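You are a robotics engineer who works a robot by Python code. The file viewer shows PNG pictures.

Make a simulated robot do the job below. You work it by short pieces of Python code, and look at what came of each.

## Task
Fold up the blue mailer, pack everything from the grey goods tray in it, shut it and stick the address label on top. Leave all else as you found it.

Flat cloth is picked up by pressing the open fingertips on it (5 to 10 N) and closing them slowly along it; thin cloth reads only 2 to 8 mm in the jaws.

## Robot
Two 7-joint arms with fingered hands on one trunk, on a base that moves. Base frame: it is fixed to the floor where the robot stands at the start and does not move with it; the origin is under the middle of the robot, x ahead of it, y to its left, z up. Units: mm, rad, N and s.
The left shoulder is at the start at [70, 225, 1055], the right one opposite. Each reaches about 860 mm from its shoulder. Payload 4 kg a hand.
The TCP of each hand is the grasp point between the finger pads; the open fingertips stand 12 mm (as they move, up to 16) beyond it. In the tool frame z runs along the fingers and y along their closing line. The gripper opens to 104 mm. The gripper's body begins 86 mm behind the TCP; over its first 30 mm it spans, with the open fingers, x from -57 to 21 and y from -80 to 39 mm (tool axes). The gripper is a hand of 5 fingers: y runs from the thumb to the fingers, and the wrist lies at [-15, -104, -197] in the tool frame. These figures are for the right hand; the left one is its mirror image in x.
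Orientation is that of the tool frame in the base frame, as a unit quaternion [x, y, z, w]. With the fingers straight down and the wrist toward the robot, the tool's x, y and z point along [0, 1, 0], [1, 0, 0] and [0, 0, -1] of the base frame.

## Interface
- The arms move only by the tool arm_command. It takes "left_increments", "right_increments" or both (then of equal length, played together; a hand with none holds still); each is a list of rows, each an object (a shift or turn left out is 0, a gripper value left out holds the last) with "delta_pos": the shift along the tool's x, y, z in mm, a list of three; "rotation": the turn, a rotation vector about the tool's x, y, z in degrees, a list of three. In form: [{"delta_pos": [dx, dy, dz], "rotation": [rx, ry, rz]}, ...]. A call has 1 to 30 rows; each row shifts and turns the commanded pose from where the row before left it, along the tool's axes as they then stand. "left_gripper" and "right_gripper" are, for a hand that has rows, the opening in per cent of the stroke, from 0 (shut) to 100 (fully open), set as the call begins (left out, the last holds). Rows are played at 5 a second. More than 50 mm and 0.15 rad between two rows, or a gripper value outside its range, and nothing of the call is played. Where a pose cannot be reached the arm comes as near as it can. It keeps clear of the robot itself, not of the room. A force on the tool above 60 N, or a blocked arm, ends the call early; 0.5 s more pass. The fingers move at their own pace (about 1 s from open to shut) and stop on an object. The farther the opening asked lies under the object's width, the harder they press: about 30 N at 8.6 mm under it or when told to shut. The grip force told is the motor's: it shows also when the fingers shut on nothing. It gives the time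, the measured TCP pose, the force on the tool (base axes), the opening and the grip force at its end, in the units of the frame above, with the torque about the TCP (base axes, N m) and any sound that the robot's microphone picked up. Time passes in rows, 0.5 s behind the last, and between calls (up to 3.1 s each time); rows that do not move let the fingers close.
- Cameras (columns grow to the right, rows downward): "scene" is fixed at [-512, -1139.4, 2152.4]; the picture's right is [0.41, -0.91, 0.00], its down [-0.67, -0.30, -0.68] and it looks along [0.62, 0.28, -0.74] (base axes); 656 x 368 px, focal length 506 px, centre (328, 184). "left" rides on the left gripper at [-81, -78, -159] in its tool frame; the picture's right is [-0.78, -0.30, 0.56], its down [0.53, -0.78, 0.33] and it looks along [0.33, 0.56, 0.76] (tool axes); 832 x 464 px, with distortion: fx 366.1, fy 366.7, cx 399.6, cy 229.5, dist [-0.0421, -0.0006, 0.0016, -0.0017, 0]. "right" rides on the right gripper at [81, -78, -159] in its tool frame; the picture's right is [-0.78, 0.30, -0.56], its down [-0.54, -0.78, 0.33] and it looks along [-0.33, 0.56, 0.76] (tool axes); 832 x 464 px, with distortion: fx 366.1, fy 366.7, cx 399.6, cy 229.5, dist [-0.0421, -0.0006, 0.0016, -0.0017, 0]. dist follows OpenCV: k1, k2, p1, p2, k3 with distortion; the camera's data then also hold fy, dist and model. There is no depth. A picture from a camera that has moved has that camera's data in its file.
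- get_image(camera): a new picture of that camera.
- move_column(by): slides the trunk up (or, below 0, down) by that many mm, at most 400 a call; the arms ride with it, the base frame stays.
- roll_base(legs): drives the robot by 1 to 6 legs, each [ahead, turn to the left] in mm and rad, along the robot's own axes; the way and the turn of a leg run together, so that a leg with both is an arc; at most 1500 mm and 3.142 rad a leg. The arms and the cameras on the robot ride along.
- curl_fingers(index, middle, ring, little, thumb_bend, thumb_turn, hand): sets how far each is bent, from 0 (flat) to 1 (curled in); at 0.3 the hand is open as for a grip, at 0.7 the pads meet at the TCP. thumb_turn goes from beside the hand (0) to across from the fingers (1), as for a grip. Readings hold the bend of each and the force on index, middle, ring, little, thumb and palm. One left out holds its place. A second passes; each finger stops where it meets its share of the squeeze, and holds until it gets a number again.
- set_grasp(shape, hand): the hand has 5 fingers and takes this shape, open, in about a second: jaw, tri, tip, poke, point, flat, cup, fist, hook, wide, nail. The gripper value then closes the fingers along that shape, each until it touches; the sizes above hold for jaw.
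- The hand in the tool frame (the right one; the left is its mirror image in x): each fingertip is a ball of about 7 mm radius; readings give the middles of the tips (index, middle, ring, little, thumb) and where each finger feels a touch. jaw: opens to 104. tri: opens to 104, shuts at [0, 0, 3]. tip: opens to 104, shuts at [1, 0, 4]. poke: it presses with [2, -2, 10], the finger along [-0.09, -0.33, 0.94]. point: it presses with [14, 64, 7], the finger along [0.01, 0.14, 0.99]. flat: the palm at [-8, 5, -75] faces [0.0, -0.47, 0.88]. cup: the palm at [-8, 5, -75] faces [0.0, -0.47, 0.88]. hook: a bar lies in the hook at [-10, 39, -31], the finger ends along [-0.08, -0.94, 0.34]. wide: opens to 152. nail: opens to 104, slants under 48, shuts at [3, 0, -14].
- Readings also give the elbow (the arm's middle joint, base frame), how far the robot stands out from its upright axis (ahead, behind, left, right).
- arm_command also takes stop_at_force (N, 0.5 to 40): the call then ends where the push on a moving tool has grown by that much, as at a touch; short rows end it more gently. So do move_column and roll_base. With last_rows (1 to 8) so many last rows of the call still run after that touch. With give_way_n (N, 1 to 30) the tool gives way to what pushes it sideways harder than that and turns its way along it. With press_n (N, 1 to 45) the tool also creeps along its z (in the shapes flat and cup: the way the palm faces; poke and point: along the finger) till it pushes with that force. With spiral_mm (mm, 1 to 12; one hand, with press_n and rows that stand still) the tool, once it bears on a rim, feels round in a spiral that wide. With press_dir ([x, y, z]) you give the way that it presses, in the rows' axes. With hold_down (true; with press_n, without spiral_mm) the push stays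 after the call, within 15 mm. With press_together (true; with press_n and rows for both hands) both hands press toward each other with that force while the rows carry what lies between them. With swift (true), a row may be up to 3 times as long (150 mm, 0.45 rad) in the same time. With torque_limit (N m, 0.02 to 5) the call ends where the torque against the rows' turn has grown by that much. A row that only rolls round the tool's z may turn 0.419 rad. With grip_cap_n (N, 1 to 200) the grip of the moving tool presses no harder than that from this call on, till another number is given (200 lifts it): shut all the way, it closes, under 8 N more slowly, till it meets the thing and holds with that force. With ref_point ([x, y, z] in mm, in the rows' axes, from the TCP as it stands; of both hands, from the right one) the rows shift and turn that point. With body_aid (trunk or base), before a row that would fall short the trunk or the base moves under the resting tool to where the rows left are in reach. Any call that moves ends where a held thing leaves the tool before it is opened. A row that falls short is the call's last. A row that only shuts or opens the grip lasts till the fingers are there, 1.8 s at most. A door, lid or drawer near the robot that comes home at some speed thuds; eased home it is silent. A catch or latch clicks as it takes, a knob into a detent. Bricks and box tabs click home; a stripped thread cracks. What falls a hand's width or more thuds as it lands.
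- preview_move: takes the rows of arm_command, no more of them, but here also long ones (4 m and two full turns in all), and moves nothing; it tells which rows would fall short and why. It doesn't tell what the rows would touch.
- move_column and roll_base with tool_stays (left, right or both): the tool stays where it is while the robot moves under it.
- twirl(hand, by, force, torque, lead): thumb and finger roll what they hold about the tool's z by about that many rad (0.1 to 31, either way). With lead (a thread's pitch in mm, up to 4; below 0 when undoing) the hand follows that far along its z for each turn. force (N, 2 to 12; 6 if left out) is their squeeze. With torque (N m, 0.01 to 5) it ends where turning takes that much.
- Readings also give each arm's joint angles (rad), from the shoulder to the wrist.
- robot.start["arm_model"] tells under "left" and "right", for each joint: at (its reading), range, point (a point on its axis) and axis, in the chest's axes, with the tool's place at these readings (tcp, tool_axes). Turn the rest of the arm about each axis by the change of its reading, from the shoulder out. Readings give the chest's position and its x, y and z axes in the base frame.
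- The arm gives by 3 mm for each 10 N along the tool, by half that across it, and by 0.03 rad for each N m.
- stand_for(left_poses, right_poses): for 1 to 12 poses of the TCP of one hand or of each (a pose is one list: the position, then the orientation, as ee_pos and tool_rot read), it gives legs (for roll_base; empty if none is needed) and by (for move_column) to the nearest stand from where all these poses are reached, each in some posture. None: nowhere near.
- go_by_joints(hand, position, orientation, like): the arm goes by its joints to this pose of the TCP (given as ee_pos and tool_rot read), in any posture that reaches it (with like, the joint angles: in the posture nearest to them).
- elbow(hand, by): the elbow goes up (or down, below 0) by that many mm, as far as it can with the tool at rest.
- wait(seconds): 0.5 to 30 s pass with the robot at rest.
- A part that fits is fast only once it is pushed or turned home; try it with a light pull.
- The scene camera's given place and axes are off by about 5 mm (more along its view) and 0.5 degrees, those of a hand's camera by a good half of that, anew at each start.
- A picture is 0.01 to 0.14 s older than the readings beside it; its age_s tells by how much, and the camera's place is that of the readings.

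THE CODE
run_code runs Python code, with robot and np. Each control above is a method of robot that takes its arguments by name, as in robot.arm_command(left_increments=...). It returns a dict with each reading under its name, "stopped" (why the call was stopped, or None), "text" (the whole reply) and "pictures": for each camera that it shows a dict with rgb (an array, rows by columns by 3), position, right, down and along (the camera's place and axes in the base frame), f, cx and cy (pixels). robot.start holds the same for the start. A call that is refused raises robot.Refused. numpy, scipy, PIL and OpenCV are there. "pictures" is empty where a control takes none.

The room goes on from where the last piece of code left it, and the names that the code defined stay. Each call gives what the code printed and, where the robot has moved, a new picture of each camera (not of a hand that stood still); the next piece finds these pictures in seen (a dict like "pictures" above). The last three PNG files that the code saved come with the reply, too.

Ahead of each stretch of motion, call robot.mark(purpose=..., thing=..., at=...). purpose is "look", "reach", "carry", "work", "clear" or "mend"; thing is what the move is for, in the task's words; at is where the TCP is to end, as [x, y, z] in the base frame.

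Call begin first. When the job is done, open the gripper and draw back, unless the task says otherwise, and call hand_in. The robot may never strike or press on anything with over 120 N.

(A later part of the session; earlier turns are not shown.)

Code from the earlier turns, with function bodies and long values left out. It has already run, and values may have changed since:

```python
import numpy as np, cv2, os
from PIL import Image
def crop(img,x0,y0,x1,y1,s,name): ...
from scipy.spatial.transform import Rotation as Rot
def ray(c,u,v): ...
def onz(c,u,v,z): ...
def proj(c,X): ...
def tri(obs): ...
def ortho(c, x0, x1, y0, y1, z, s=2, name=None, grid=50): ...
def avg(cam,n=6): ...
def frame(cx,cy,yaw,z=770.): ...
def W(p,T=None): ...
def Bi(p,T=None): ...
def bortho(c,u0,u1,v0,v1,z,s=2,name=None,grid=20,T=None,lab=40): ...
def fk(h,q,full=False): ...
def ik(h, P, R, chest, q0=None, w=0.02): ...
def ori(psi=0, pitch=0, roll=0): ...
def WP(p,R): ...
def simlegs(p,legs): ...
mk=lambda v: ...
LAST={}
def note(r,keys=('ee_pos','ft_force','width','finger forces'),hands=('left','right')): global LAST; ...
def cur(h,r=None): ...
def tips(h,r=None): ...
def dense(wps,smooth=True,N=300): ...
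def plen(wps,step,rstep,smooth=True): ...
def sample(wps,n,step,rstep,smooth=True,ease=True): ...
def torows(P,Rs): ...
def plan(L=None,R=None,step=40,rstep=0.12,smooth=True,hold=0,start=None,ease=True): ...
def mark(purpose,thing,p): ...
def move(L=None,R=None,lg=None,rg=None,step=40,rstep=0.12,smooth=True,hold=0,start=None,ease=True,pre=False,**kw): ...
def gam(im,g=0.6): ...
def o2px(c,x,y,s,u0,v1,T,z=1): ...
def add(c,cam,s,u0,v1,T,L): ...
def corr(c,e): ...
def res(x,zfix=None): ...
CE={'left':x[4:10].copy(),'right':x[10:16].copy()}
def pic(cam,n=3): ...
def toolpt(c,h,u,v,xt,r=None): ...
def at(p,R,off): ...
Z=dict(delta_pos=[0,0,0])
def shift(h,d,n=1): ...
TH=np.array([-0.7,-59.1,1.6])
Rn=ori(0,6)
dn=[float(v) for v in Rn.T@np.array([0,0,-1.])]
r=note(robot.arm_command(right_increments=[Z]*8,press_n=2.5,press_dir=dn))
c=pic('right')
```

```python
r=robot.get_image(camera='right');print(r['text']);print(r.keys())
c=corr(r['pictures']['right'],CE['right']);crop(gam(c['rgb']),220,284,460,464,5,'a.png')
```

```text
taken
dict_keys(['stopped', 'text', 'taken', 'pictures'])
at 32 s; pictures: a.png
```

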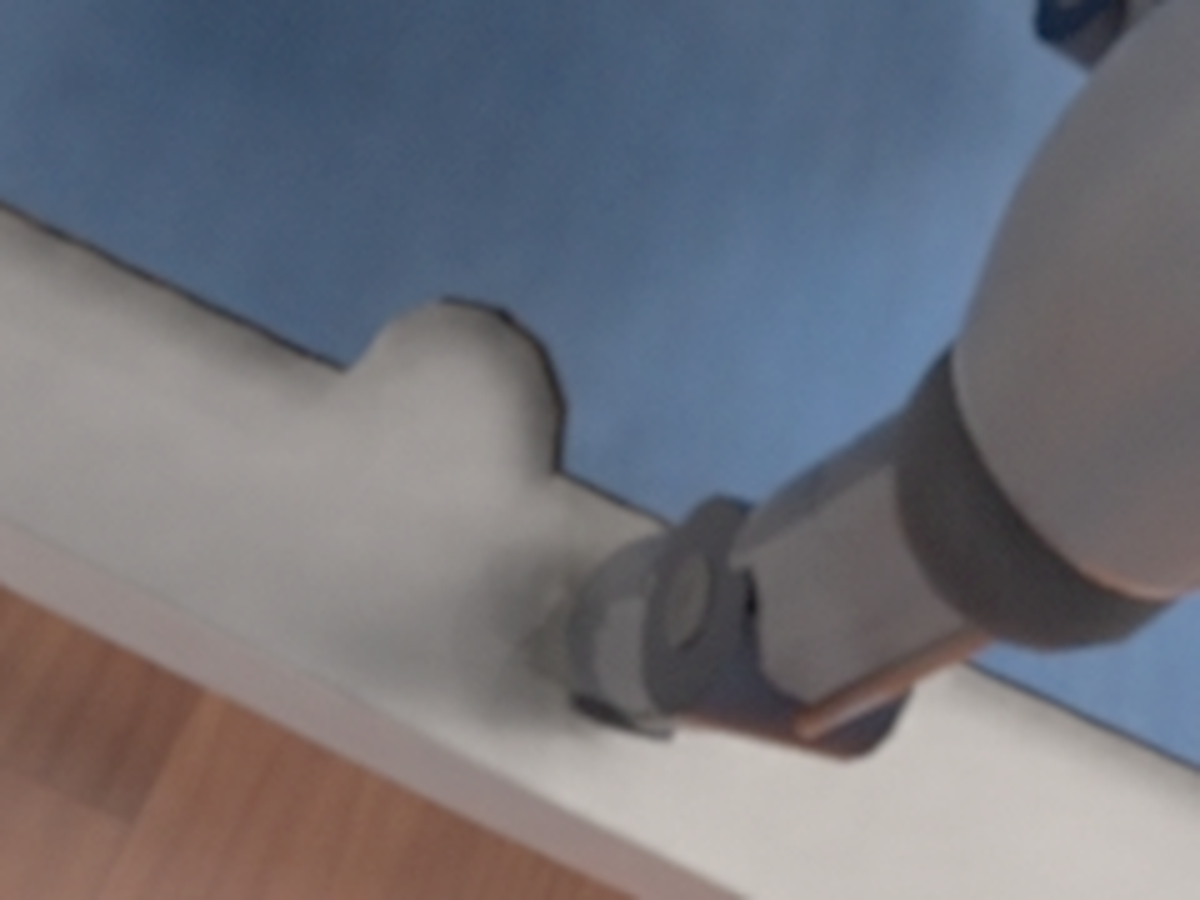

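```python
r=note(robot.wait(seconds=0.5));print(tips('right').round(1),r['right_fingertips'],r.get('right_touch'),r['right_bend'])
```

```text
t 34.8 stopped: None
   left box [-53.6   0.9  14.1] F [-0.7  0.7 21. ] w 60.6 ff [6.2, 2.1, 0.0, 0.0, 12.5, 0.0]
   right box [  23.6 -101.6   14.1] F [-0.  -0.7  4.1] w 87.7 ff [0.1, 0.0, 0.0, 0.1, 3.2, 0.0]
[[  23.6  -43.9   18.2]
 [  32.7 -110.3   60.1]
 [  49.1 -114.4   68.4]
 [  59.4 -115.2   74.8]
 [  24.7 -157.9    6.2]] [[-0.3, 57.8, 2.0], [-9.0, -3.9, -46.7], [-25.3, -7.2, -55.4], [-35.6, -7.4, -61.8], [-0.7, -56.8, 2.0]] [None, None, None, None, [4.1, -63.1, 7.7]] [0.31, 0.93, 0.95, 0.96, 0.38, 0.97]
at 35 s; pictures: scene, right
```

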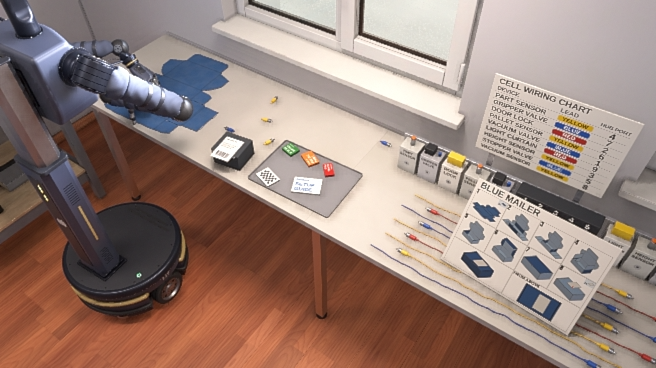

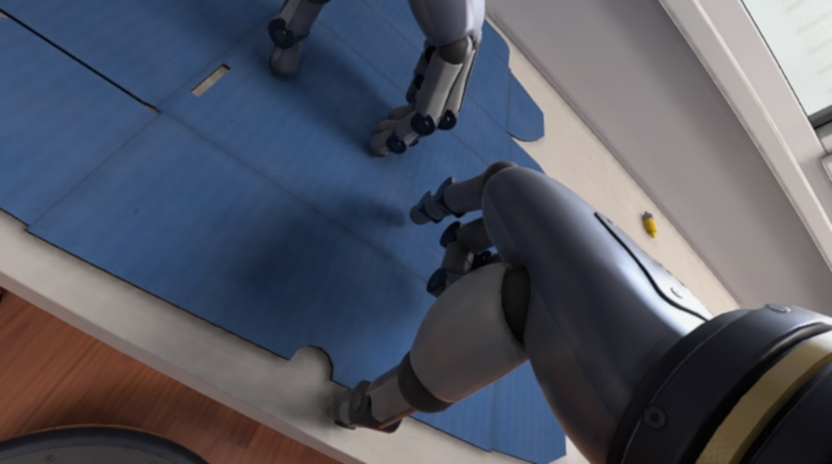

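```python
mark('work','front wall of the mailer',[24,-98,30])
fw=[float(v) for v in cur('right')[1].T@np.array([0,1.,0])]
r=note(robot.arm_command(right_increments=[Z]*6,press_n=7,press_dir=fw))
print(tips('right').round(1),r['right_fingertips'],r.get('right_touch'),r['right_bend'])
c=pic('right',1);crop(gam(c['rgb']),220,284,460,464,5,'a.png')
```

```text
t 37.0 stopped: None
   left box [-53.4   0.9  14.1] F [-2.2 -0.1 23. ] w 60.6 ff [7.2, 2.1, 0.0, 0.0, 13.4, 0.0]
   right box [ 24.1 -95.6  15.1] F [ 0.7 -3.7  2.3] w 88.7 ff [0.0, 0.1, 0.1, 0.0, 3.7, 0.1]
   > right joints allow a turn about the tool's z of: [1.047, -1.92]
[[  23.8  -37.9   19.1]
 [  33.1 -104.2   61.2]
 [  49.4 -108.2   69.5]
 [  59.7 -109.    75.8]
 [  24.2 -153.8    7.7]] [[-0.3, 57.8, 2.0], [-9.0, -3.9, -46.7], [-25.3, -7.2, -55.4], [-35.6, -7.4, -61.8], [0.4, -58.7, 1.3]] [None, None, None, None, [1.0, -56.9, 5.8]] [0.31, 0.93, 0.95, 0.96, 0.37, 0.97]
at 38 s; pictures: scene, right, a.png
```

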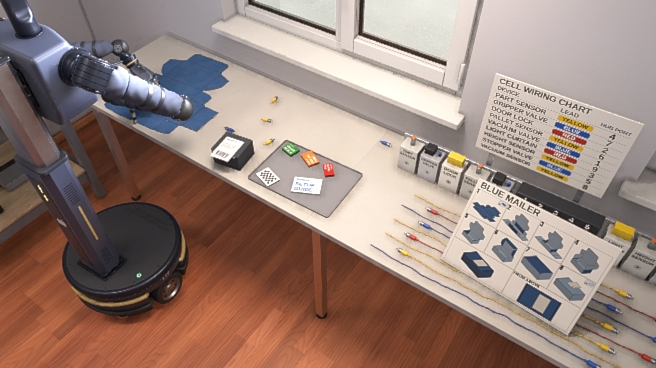

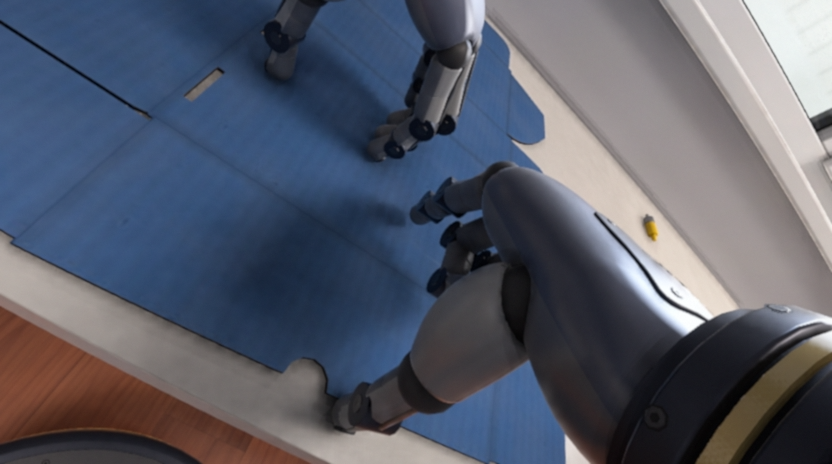

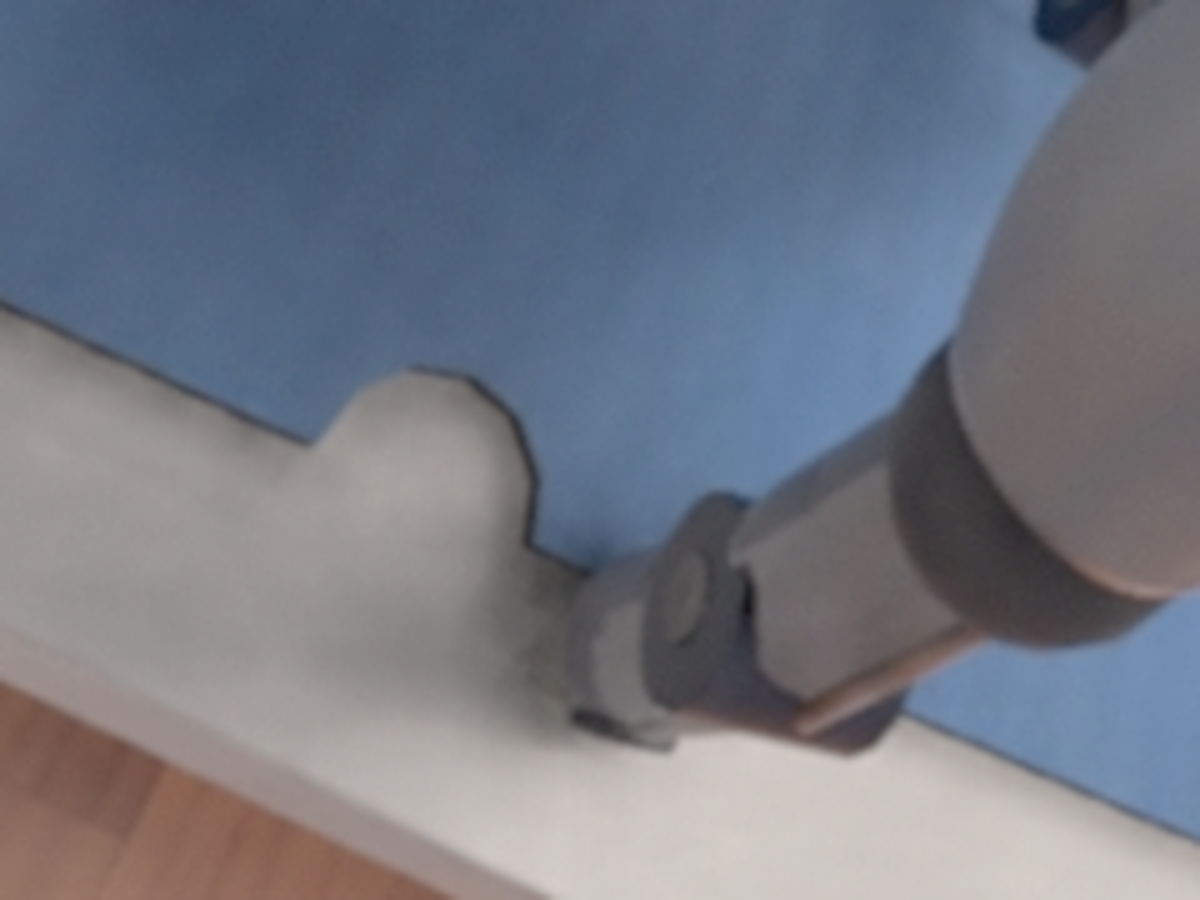

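```python
r=note(robot.arm_command(right_increments=shift('right',[0,1.5,-0.5],1)+[Z]*2+shift('right',[0,0.5,8],2)+shift('right',[0,1.5,10],2),press_n=8,press_dir=fw))
print(tips('right').round(1),r['right_fingertips'],r.get('right_touch'),r['right_bend'])
c=pic('right',1);crop(gam(c['rgb']),220,284,460,464,5,'a.png')
bortho(c,-140,140,-200,-60,3,4,'b.png',grid=10,lab=20);
```

```text
t 41.4 stopped: None
   left box [-53.2   1.1  14.1] F [-0.8 -0.  23.2] w 60.6 ff [6.8, 2.2, 0.1, 0.0, 14.5, 0.1]
   right box [ 23.7 -83.3  31.3] F [-0.5 -0.4  0.1] w 96.6 ff [0.1, 0.0, 0.1, 0.1, 0.0, 0.0]
   > right joints allow a turn about the tool's z of: [0.873, -1.745]
[[  23.7  -25.7   35.7]
 [  32.7  -92.3   77.3]
 [  49.   -96.5   85.6]
 [  59.3  -97.3   92. ]
 [  24.1 -142.5   22.2]] [[-0.3, 57.8, 2.0], [-9.0, -3.9, -46.7], [-25.3, -7.2, -55.4], [-35.6, -7.4, -61.8], [-0.1, -59.8, 2.5]] None [0.31, 0.93, 0.95, 0.96, 0.3, 0.97]
at 42 s; pictures: scene, right, a.png, b.png
```

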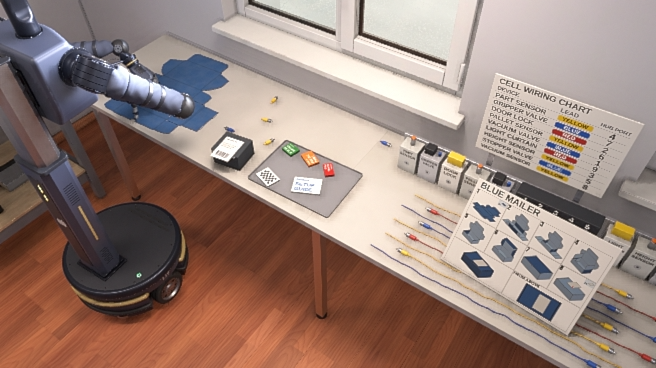

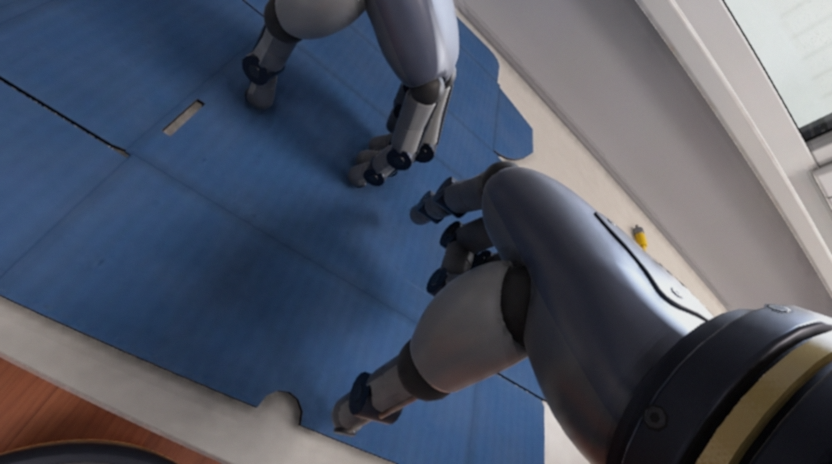

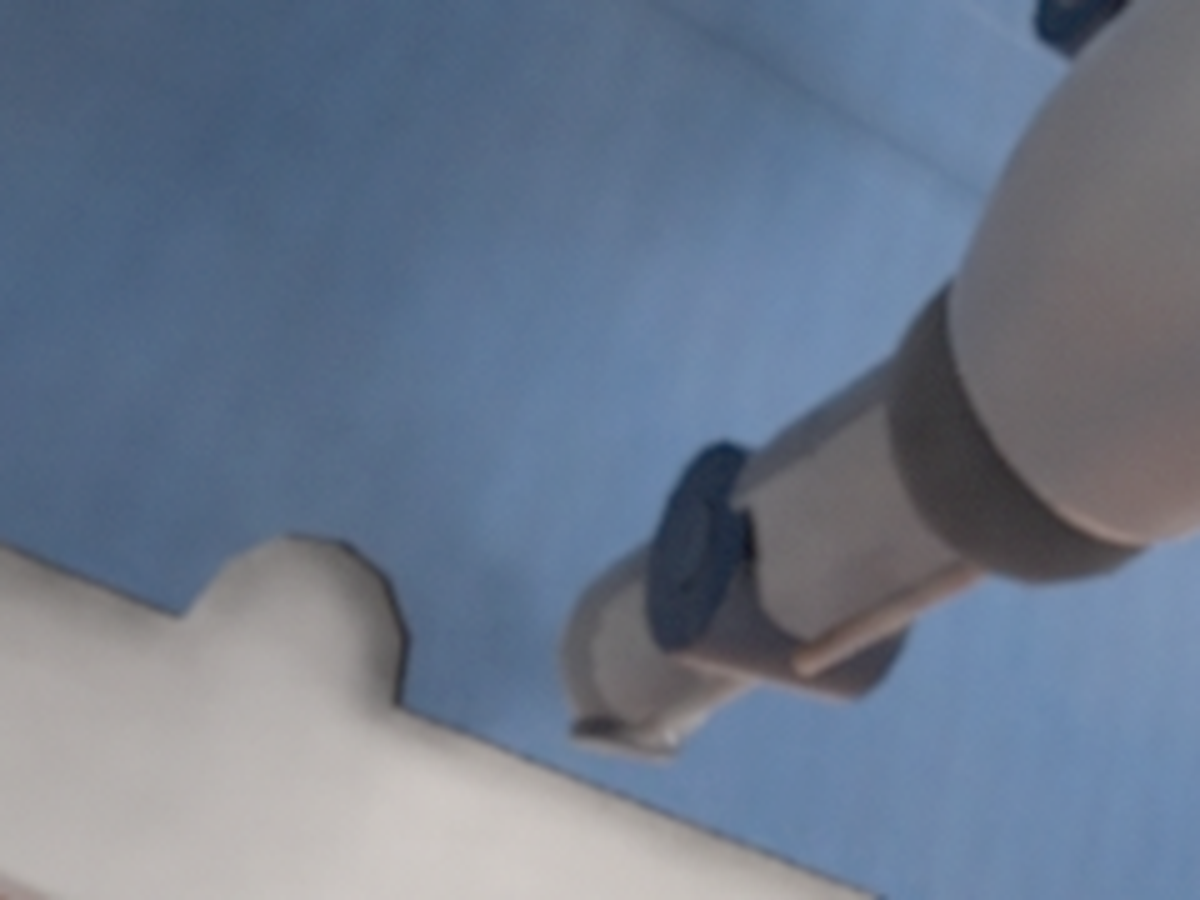

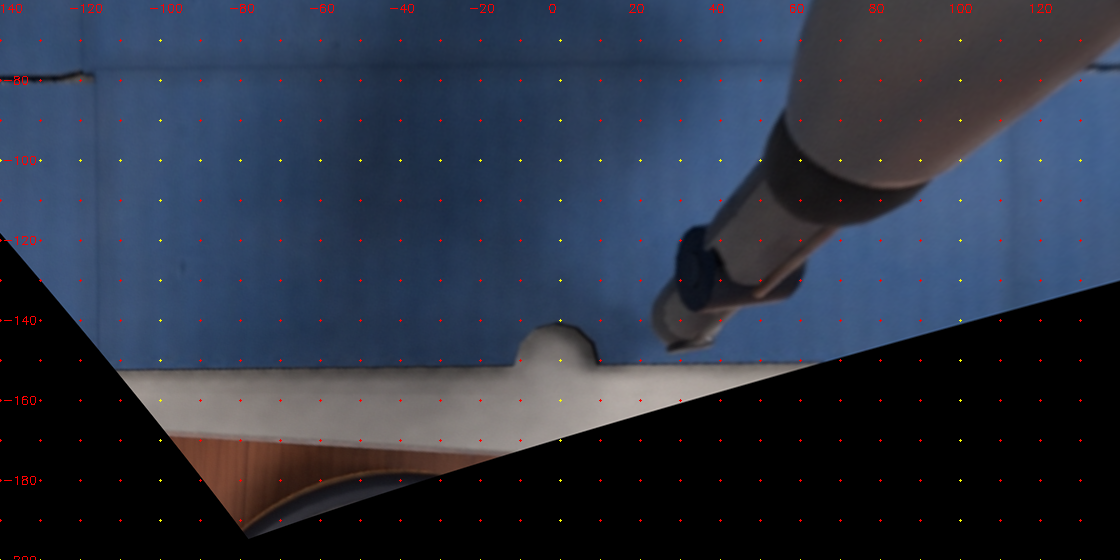

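```python
mark('carry','blue mailer',cur('left')[0]+[22,-129,0])
r=note(robot.arm_command(left_increments=[Z]*4,press_n=9,hold_down=True))
pL0=cur('left')
r=note(robot.roll_base(legs=[[-129,-0.05]]))
print(r['robot x, y, heading'],r['chest position'],r['left_tool_rot'])
```

```text
t 43.5 stopped: None
   left box [-54.1  -0.2  14.2] F [-0.   1.   9.7] w 61.0 ff [1.7, 1.7, 0.1, 0.0, 5.9, 0.0]
   right box [ 22.7 -82.8  30.3] F [ 0.2 -0.4 -0.4] w 96.6 ff [0.0, 0.0, 0.1, 0.0, 0.0, 0.1]
   > left joints allow a turn about the tool's z of: [2.793, -2.618]
t 45.4 stopped: None
   left box [ -35.2 -124.2   15.6] F [-0.7 -0.1  9.8] w 61.8 ff [1.8, 2.0, 0.1, 0.0, 6.8, 0.1]
   right box [  39.1 -209.6   31.3] F [-0.1 -0.7  0.1] w 96.9 ff [0.0, 0.0, 0.0, 0.1, 0.0, 0.0]
[225.9, 327.4, -0.179] [227.1, 325.2, 1233.0] [0.996, -0.086, 0.002, 0.002]
at 46 s; pictures: scene, right, left
```

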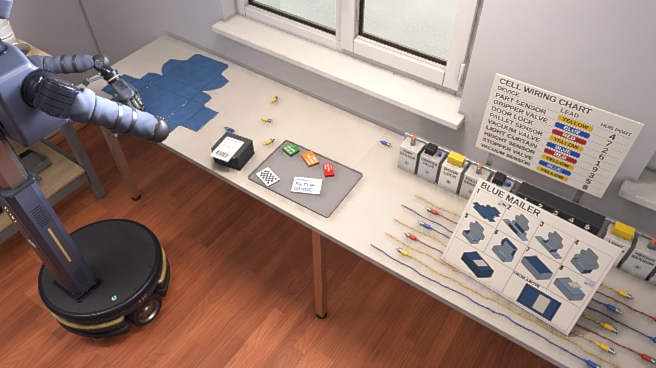

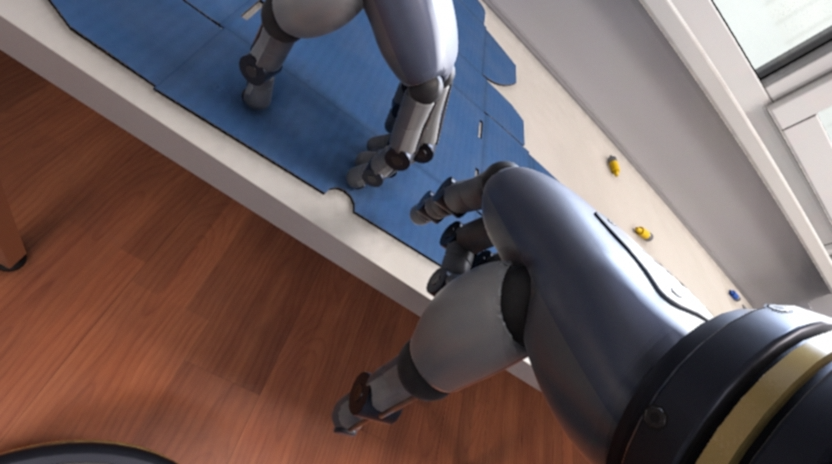

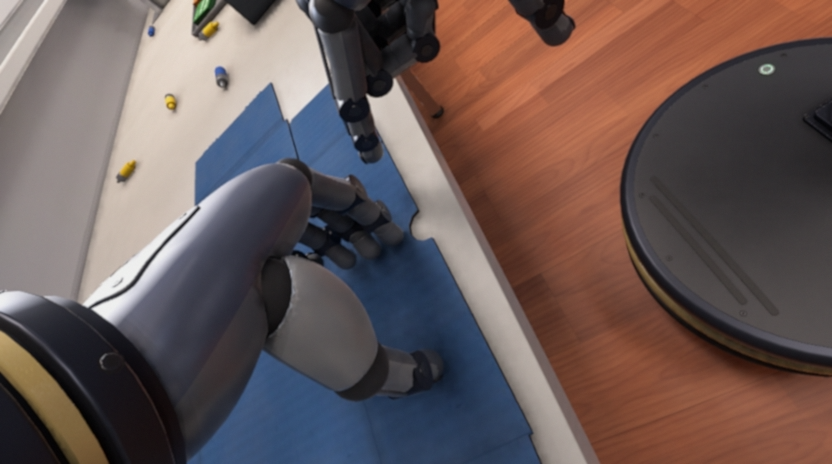

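```python
THn=np.array([2.3,-28.7,-14.1])
Lw=[([-35,-110,32],ori(-92)),([-12,12,28],ori(-90))]
Rw=[([60,-262,35],ori(0,15)),at([62,-312,-12],ori(0,28),THn)]
move(Lw,Rw,pre=True)
```

```text
4 rows: every row is in reach
left fingertips at the last pose, as now bent (base frame): [[797.0, 245.0, 802.0], [813.0, 242.0, 802.0], [829.0, 239.0, 806.0], [845.0, 235.0, 818.0], [812.0, 320.0, 803.0]]
right fingertips at the last pose, as now bent (base frame): [[558.0, 237.0, 794.0], [479.0, 238.0, 809.0], [471.0, 223.0, 815.0], [466.0, 213.0, 820.0], [455.0, 250.0, 740.0]]
at 48 s; pictures: scene
```

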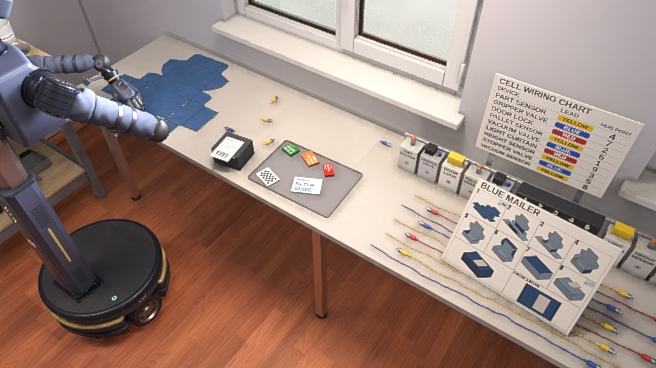

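```python
mark('mend','blue mailer',[-12,12,0])
move(Lw,Rw,rg=40,step=28)
r=note(robot.set_grasp(shape='wide',hand='left'));print(r['left_fingertips'],tips('left').round(1))
```

```text
t 50.7 stopped: None
   left box [-12.4  14.3  26.4] F [-0.6 -0.3  0.7] w 62.6 ff [0.1, 0.0, 0.1, 0.0, 0.0, 0.0]
   right box [  65.4 -279.5  -12. ] F [ 0.7 -0.3  0.5] w 41.1 ff [0.0, 0.0, 0.0, 0.0, 0.0, 0.1]
   > left joints allow a turn about the tool's z of: [0.698, -2.967]
   > right joints allow a turn about the tool's z of: [1.92, -3.665]
t 51.6 stopped: None
   left box [-12.4  14.3  26.4] F [-0.6 -0.3 -0.3] w 150.3 ff [0.0, 0.0, 0.1, 0.0, 0.0, 0.1]
   right box [  65.6 -279.6  -12.2] F [-0.4 -0.1  0.1] w 41.1 ff [0.0, 0.1, 0.1, 0.0, 0.1, 0.0]
[[-6.0, 82.0, -13.8], [11.5, 80.9, -11.8], [28.7, 81.3, -15.2], [45.1, 73.3, -32.8], [0.5, -83.5, -15.0]] [[ 69.6   8.1  40.1]
 [ 68.6  25.6  38. ]
 [ 69.   42.8  41.4]
 [ 61.1  59.3  59. ]
 [-95.8  14.9  41.6]]
at 52 s; pictures: scene, right, left
```

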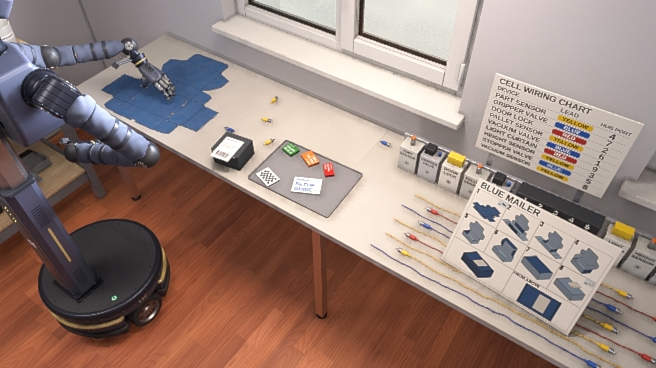

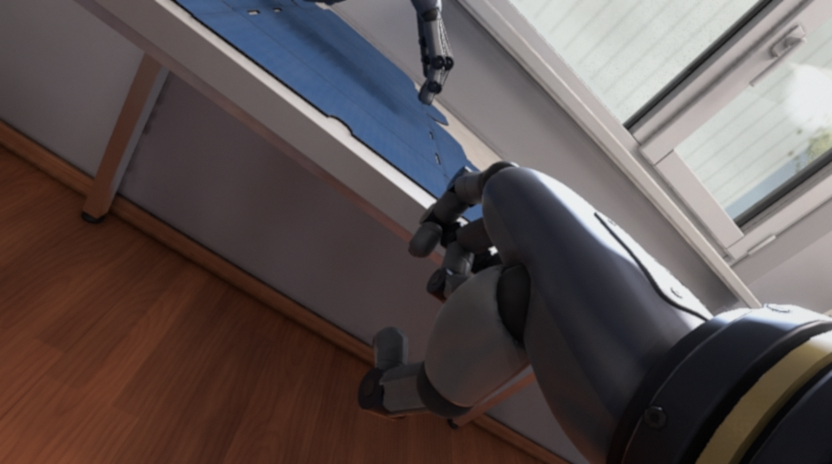

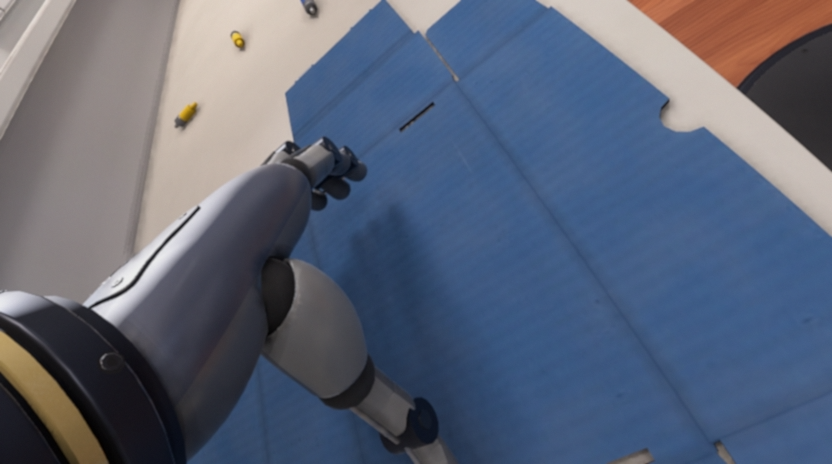

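```python
r=note(robot.curl_fingers(index=0.12,middle=0.12,ring=0.12,little=0.12,hand='left'));print(r['left_fingertips'],r['left_bend'],tips('left').round(1))
c=pic('right',1);crop(gam(c['rgb']),300,0,540,140,5,'a.png')
```

```text
t 52.9 stopped: None
   left box [-12.4  14.3  26.4] F [0.2 0.3 0.2] w 151.6 ff [0.0, 0.0, 0.1, 0.0, 0.0, 0.0]
   right box [  65.5 -279.6  -12.1] F [-0.5  0.3 -0.5] w 41.1 ff [0.0, 0.0, 0.1, 0.0, 0.1, 0.1]
[[-9.0, 83.4, -11.2], [10.3, 84.9, -4.3], [30.0, 84.2, -12.0], [49.0, 70.2, -28.9], [0.6, -83.3, -14.8]] [0.12, 0.14, 0.12, 0.11, 0.0, 1.0] [[ 71.    5.1  37.5]
 [ 72.6  24.4  30.5]
 [ 71.9  44.1  38.2]
 [ 58.   63.2  55.1]
 [-95.6  15.   41.4]]
at 53 s; pictures: scene, a.png
```

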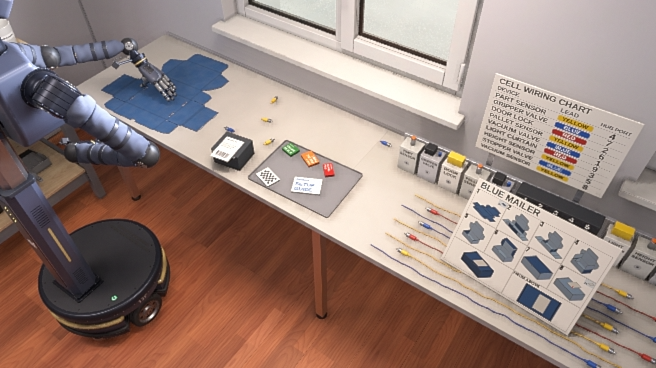

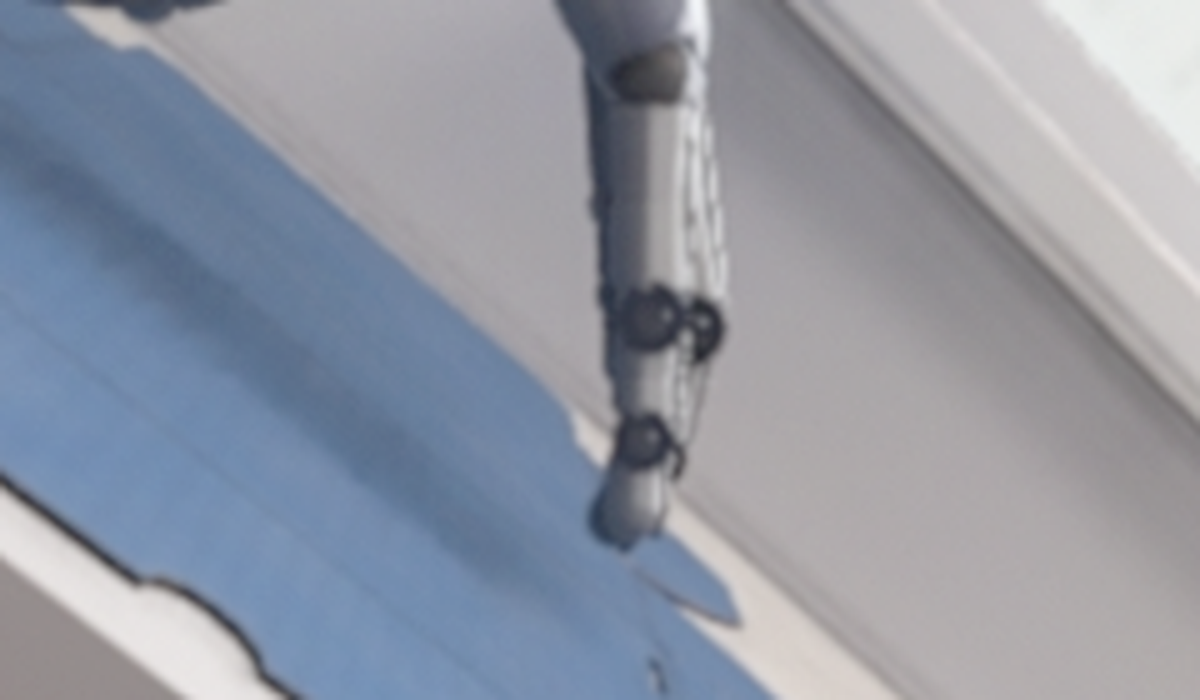

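```python
Rl=ori(-90,3.4)
r=move(L=[at([-90,12,14],Rl,[0.6,-83.3,-14.8])],step=12)
dnl=[float(v) for v in Rl.T@np.array([0,0,-1.])]
r=note(robot.arm_command(left_increments=[Z]*5,press_n=7,press_dir=dnl))
def touch(h,r=None):
    r=r or LAST;t=r.get(h+'_touch')
    if not t: print('no touch');return
    p,R=cur(h,r)
    for n,a,b in zip('IMRLT',t,r[h+'_fingertips']):
        if a is not None: print(n,'at',(R@np.array(a)+p).round(1),'off',(R@(np.array(a)-b)).round(1))
touch('left');print(tips('left').round(1))
```

```text
t 53.8 stopped: None
   left box [-5.5 12.3  4.9] F [ 0.4  0.1 -0.6] w 151.6 ff [0.0, 0.0, 0.1, 0.1, 0.1, 0.2]
   right box [  65.5 -279.7  -12.1] F [-0.9  0.1  0. ] w 41.1 ff [0.0, 0.0, 0.0, 0.1, 0.0, 0.0]
   > left joints allow a turn about the tool's z of: [0.698, -2.793]
t 55.0 stopped: None
   left box [-4.2 11.5 -2.5] F [-0.5  0.8  5.9] w 152.3 ff [0.1, 2.2, 0.0, 0.0, 4.3, 0.0]
   right box [  65.5 -280.   -12.1] F [-0.5  0.2 -0.6] w 41.1 ff [0.0, 0.0, 0.0, 0.0, 0.0, 0.0]
   > left joints allow a turn about the tool's z of: [0.524, -2.618]
M at [84.5 23.2  3.1] off [-0.4 -0.5 -4.7]
T at [-89.5  10.4   2.9] off [-0.4 -0.3 -6.1]
[[ 78.5   2.9  13.1]
 [ 85.   23.7   7.9]
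 [ 79.   41.9  14.2]
 [ 64.   60.7  30.4]
 [-89.1  10.7   9.1]]
at 55 s; pictures: scene, left
```

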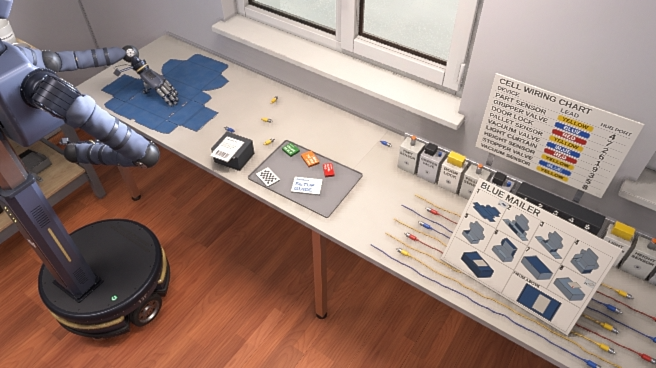

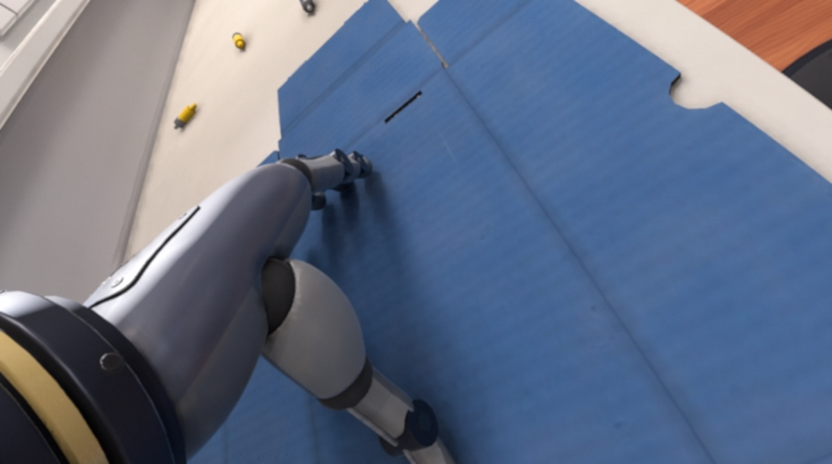

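```python
print(tips('right').round(1))
p0,R0_=cur('left');ref=robot.get_image(camera='left')['pictures']['left']['rgb']
def dragpose(f):
    Rz=Rot.from_euler('z',-3.6*f,degrees=True).as_matrix();return (Rz@p0+np.array([0,-129*f,0]),Rz@R0_)
mark('carry','blue mailer',dragpose(1)[0])
r=move(L=[dragpose(0.6)],step=14,press_n=7,press_dir=dnl)
now=robot.get_image(camera='left')['pictures']['left']['rgb']
g=lambda im:cv2.cvtColor(im,cv2.COLOR_RGB2GRAY)
m=cv2.matchTemplate(g(now)[40:180,330:480],g(ref)[80:130,378:430],cv2.TM_CCOEFF_NORMED);_,sc_,_,loc=cv2.minMaxLoc(m);print(sc_,loc[0]-48,loc[1]-40)
touch('left')
```

```text
[[  64.8 -261.5   14. ]
 [  74.4 -305.4   27.3]
 [  90.  -312.    33.5]
 [ 101.  -315.7   38.9]
 [  64.9 -311.8  -12.8]]
t 56.7 stopped: None
   left box [ -3.5 -63.6  -1.2] F [-0.6  3.1  7.2] w 152.3 ff [0.0, 2.3, 0.1, 0.0, 5.0, 0.0]
   right box [  65.5 -279.9  -12. ] F [0.5 0.5 0.2] w 41.1 ff [0.0, 0.0, 0.1, 0.0, 0.0, 0.1]
   > left joints allow a turn about the tool's z of: [2.269, -2.443]
0.5778228044509888 -35 27
M at [ 87.1 -54.5   4.9] off [ 0.9  0.8 -4.5]
T at [-87.6 -57.1   3.8] off [ 0.4  0.7 -5.6]
at 57 s; pictures: scene, left
```

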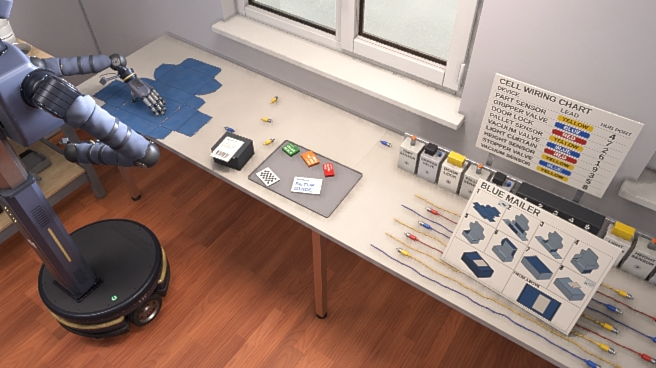

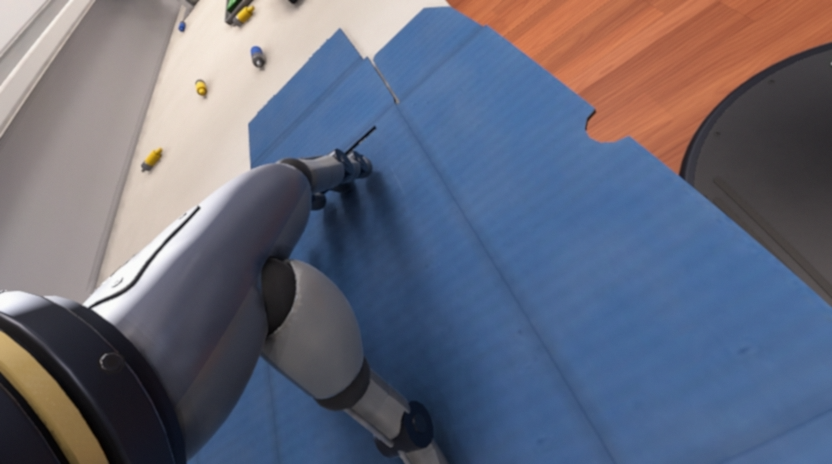

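```python
cl=pic('left',2);cr=pic('right',2);cs=pic('scene',3)
bortho(cl,-200,320,-280,120,3,2.4,'a.png');bortho(cr,-320,200,-280,200,3,2,'b.png')
Image.fromarray(cr['rgb']).save('c.png')
```

```text
at 57 s; pictures: a.png, b.png, c.png
```

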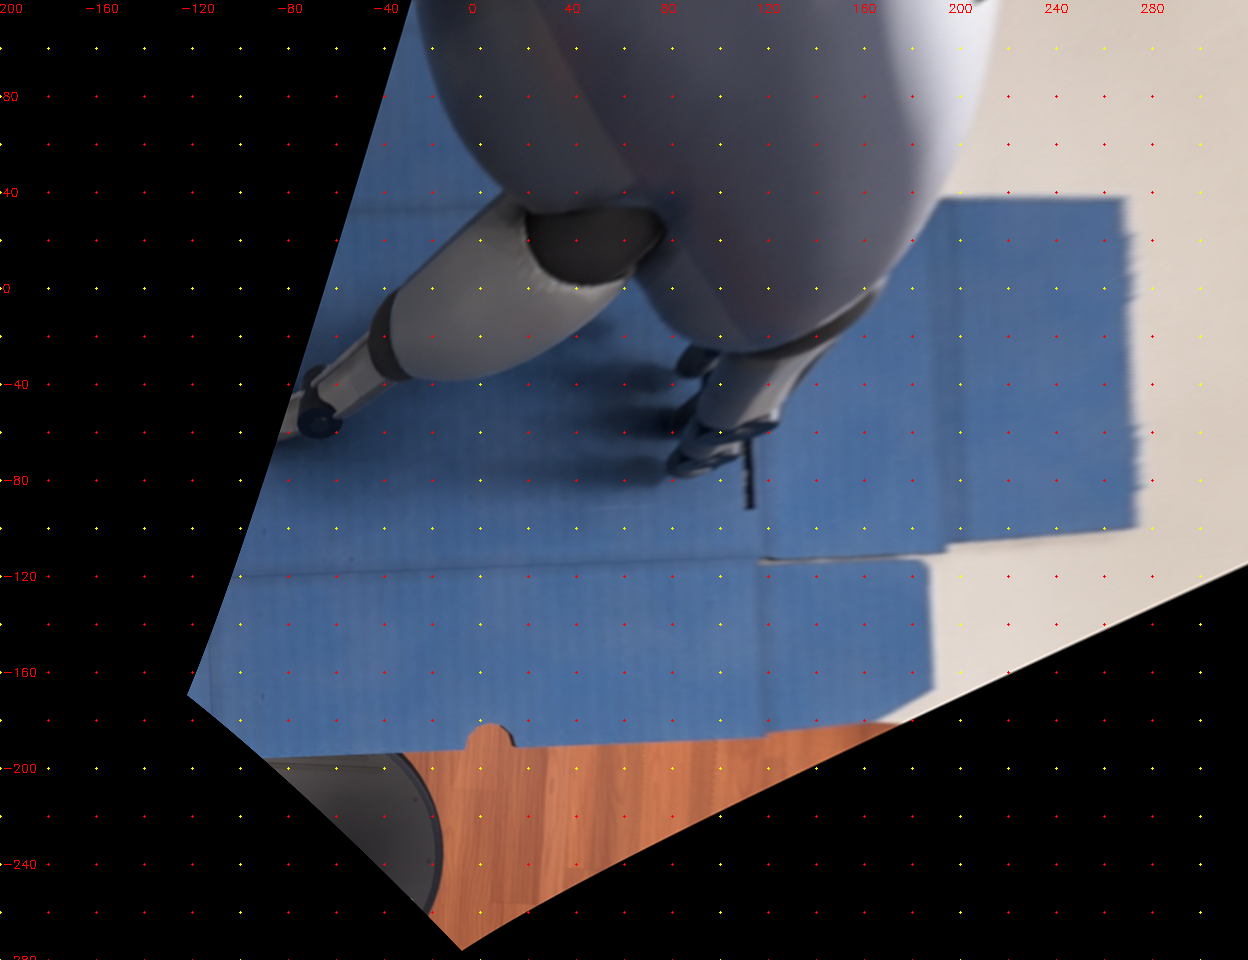

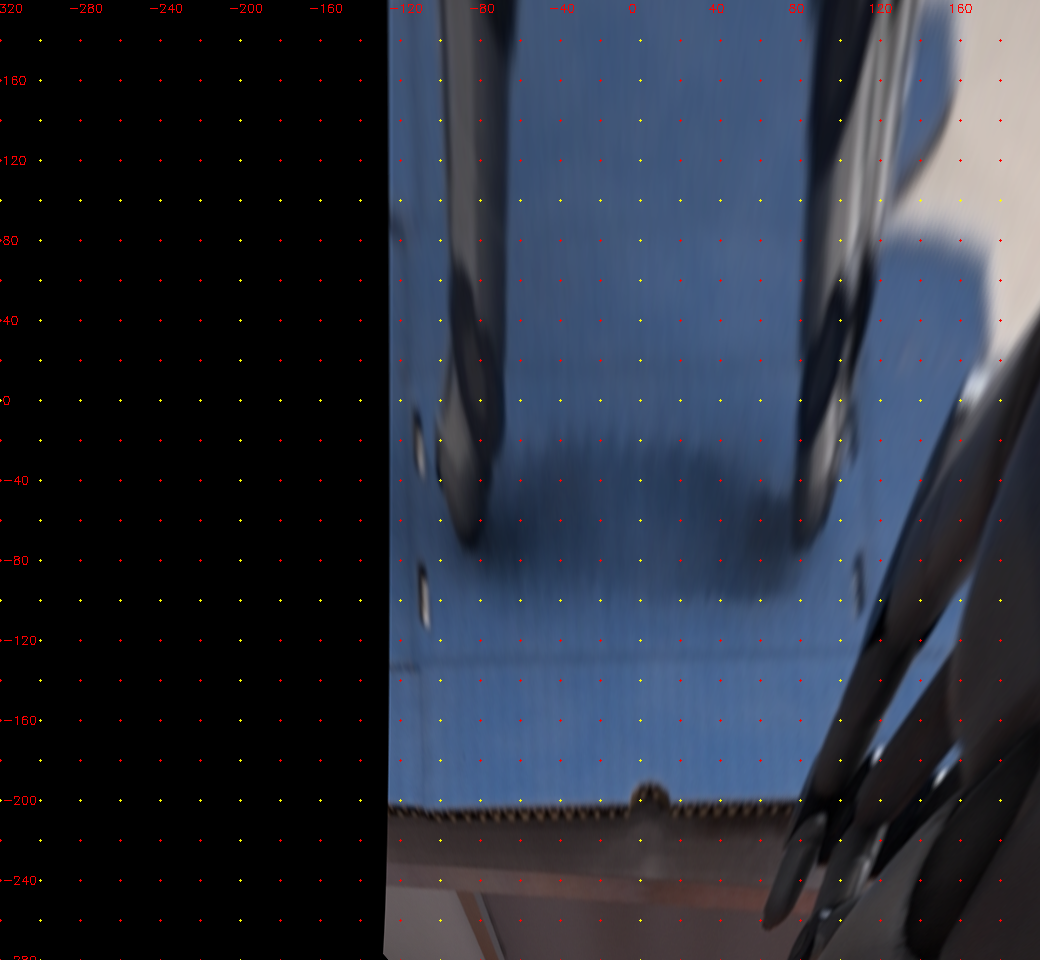

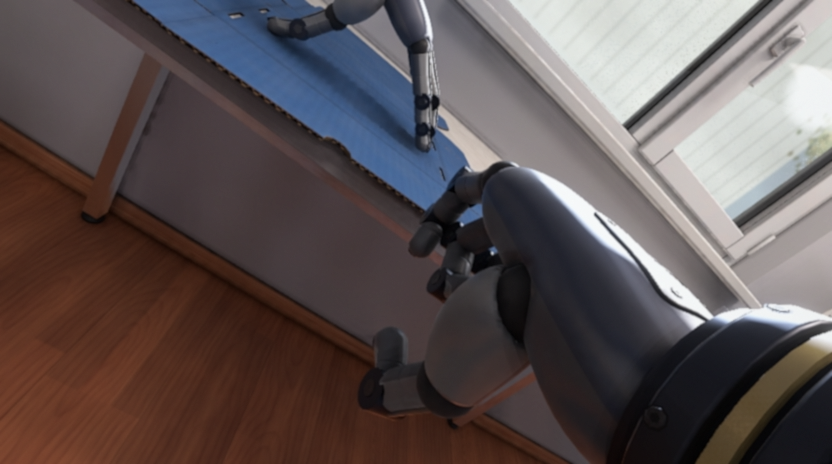

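```python
p0,R0_=cur('left')
Rb=R0_@Rot.from_euler('x',0.8,degrees=True).as_matrix()
print((Rb@np.array([10,85,-4.])-R0_@np.array([10,85,-4.])))
rows=[dict(delta_pos=[0,0,1.5],rotation=[0.4,0,0])]*2+[Z]*2
r=note(robot.arm_command(left_increments=rows,press_n=16,press_dir=dnl));touch('left')
p0,R0_=cur('left')
def dragpose(d,a):
    Rz=Rot.from_euler('z',a,degrees=True).as_matrix();return (p0+np.array([0,-d,0]),Rz@R0_)
r=move(L=[dragpose(60,-4)],step=12,press_n=16,press_dir=dnl);touch('left')
cl=pic('left',2);bortho(cl,-200,320,-300,100,3,2.4,'a.png');
```

```text
[ 0.12094948  0.00184282 -1.18195394]
t 57.9 stopped: None
   left box [ -4.  -64.1  -3.3] F [-1.8  1.2 16.9] w 152.7 ff [0.0, 9.2, 0.1, 0.0, 7.7, 0.0]
   right box [  64.6 -280.4  -13.4] F [-0.7 -1.2  0.7] w 41.1 ff [0.0, 0.1, 0.0, 0.1, 0.2, 0.0]
   > left joints allow a turn about the tool's z of: [2.269, -2.269]
M at [ 85.9 -56.5   2.8] off [-0.4  0.1 -5.9]
T at [-89.  -59.5   3.4] off [-0.6 -1.2 -4.5]
t 59.4 stopped: None
   left box [  -1.7 -120.    -3. ] F [ 0.4  6.4 15.6] w 152.6 ff [0.0, 7.7, 0.0, 0.0, 7.8, 0.0]
   right box [  64.8 -279.9  -13.5] F [0.4 0.3 0.5] w 41.1 ff [0.0, 0.0, 0.0, 0.0, 0.1, 0.1]
   > left joints allow a turn about the tool's z of: [2.618, -2.269]
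M at [  89.4 -114.1    3.6] off [ 0.  -0.1 -4. ]
T at [ -85.9 -108.2    4.1] off [ 0.7 -0.8 -4.2]
at 59 s; pictures: scene, left, a.png
```

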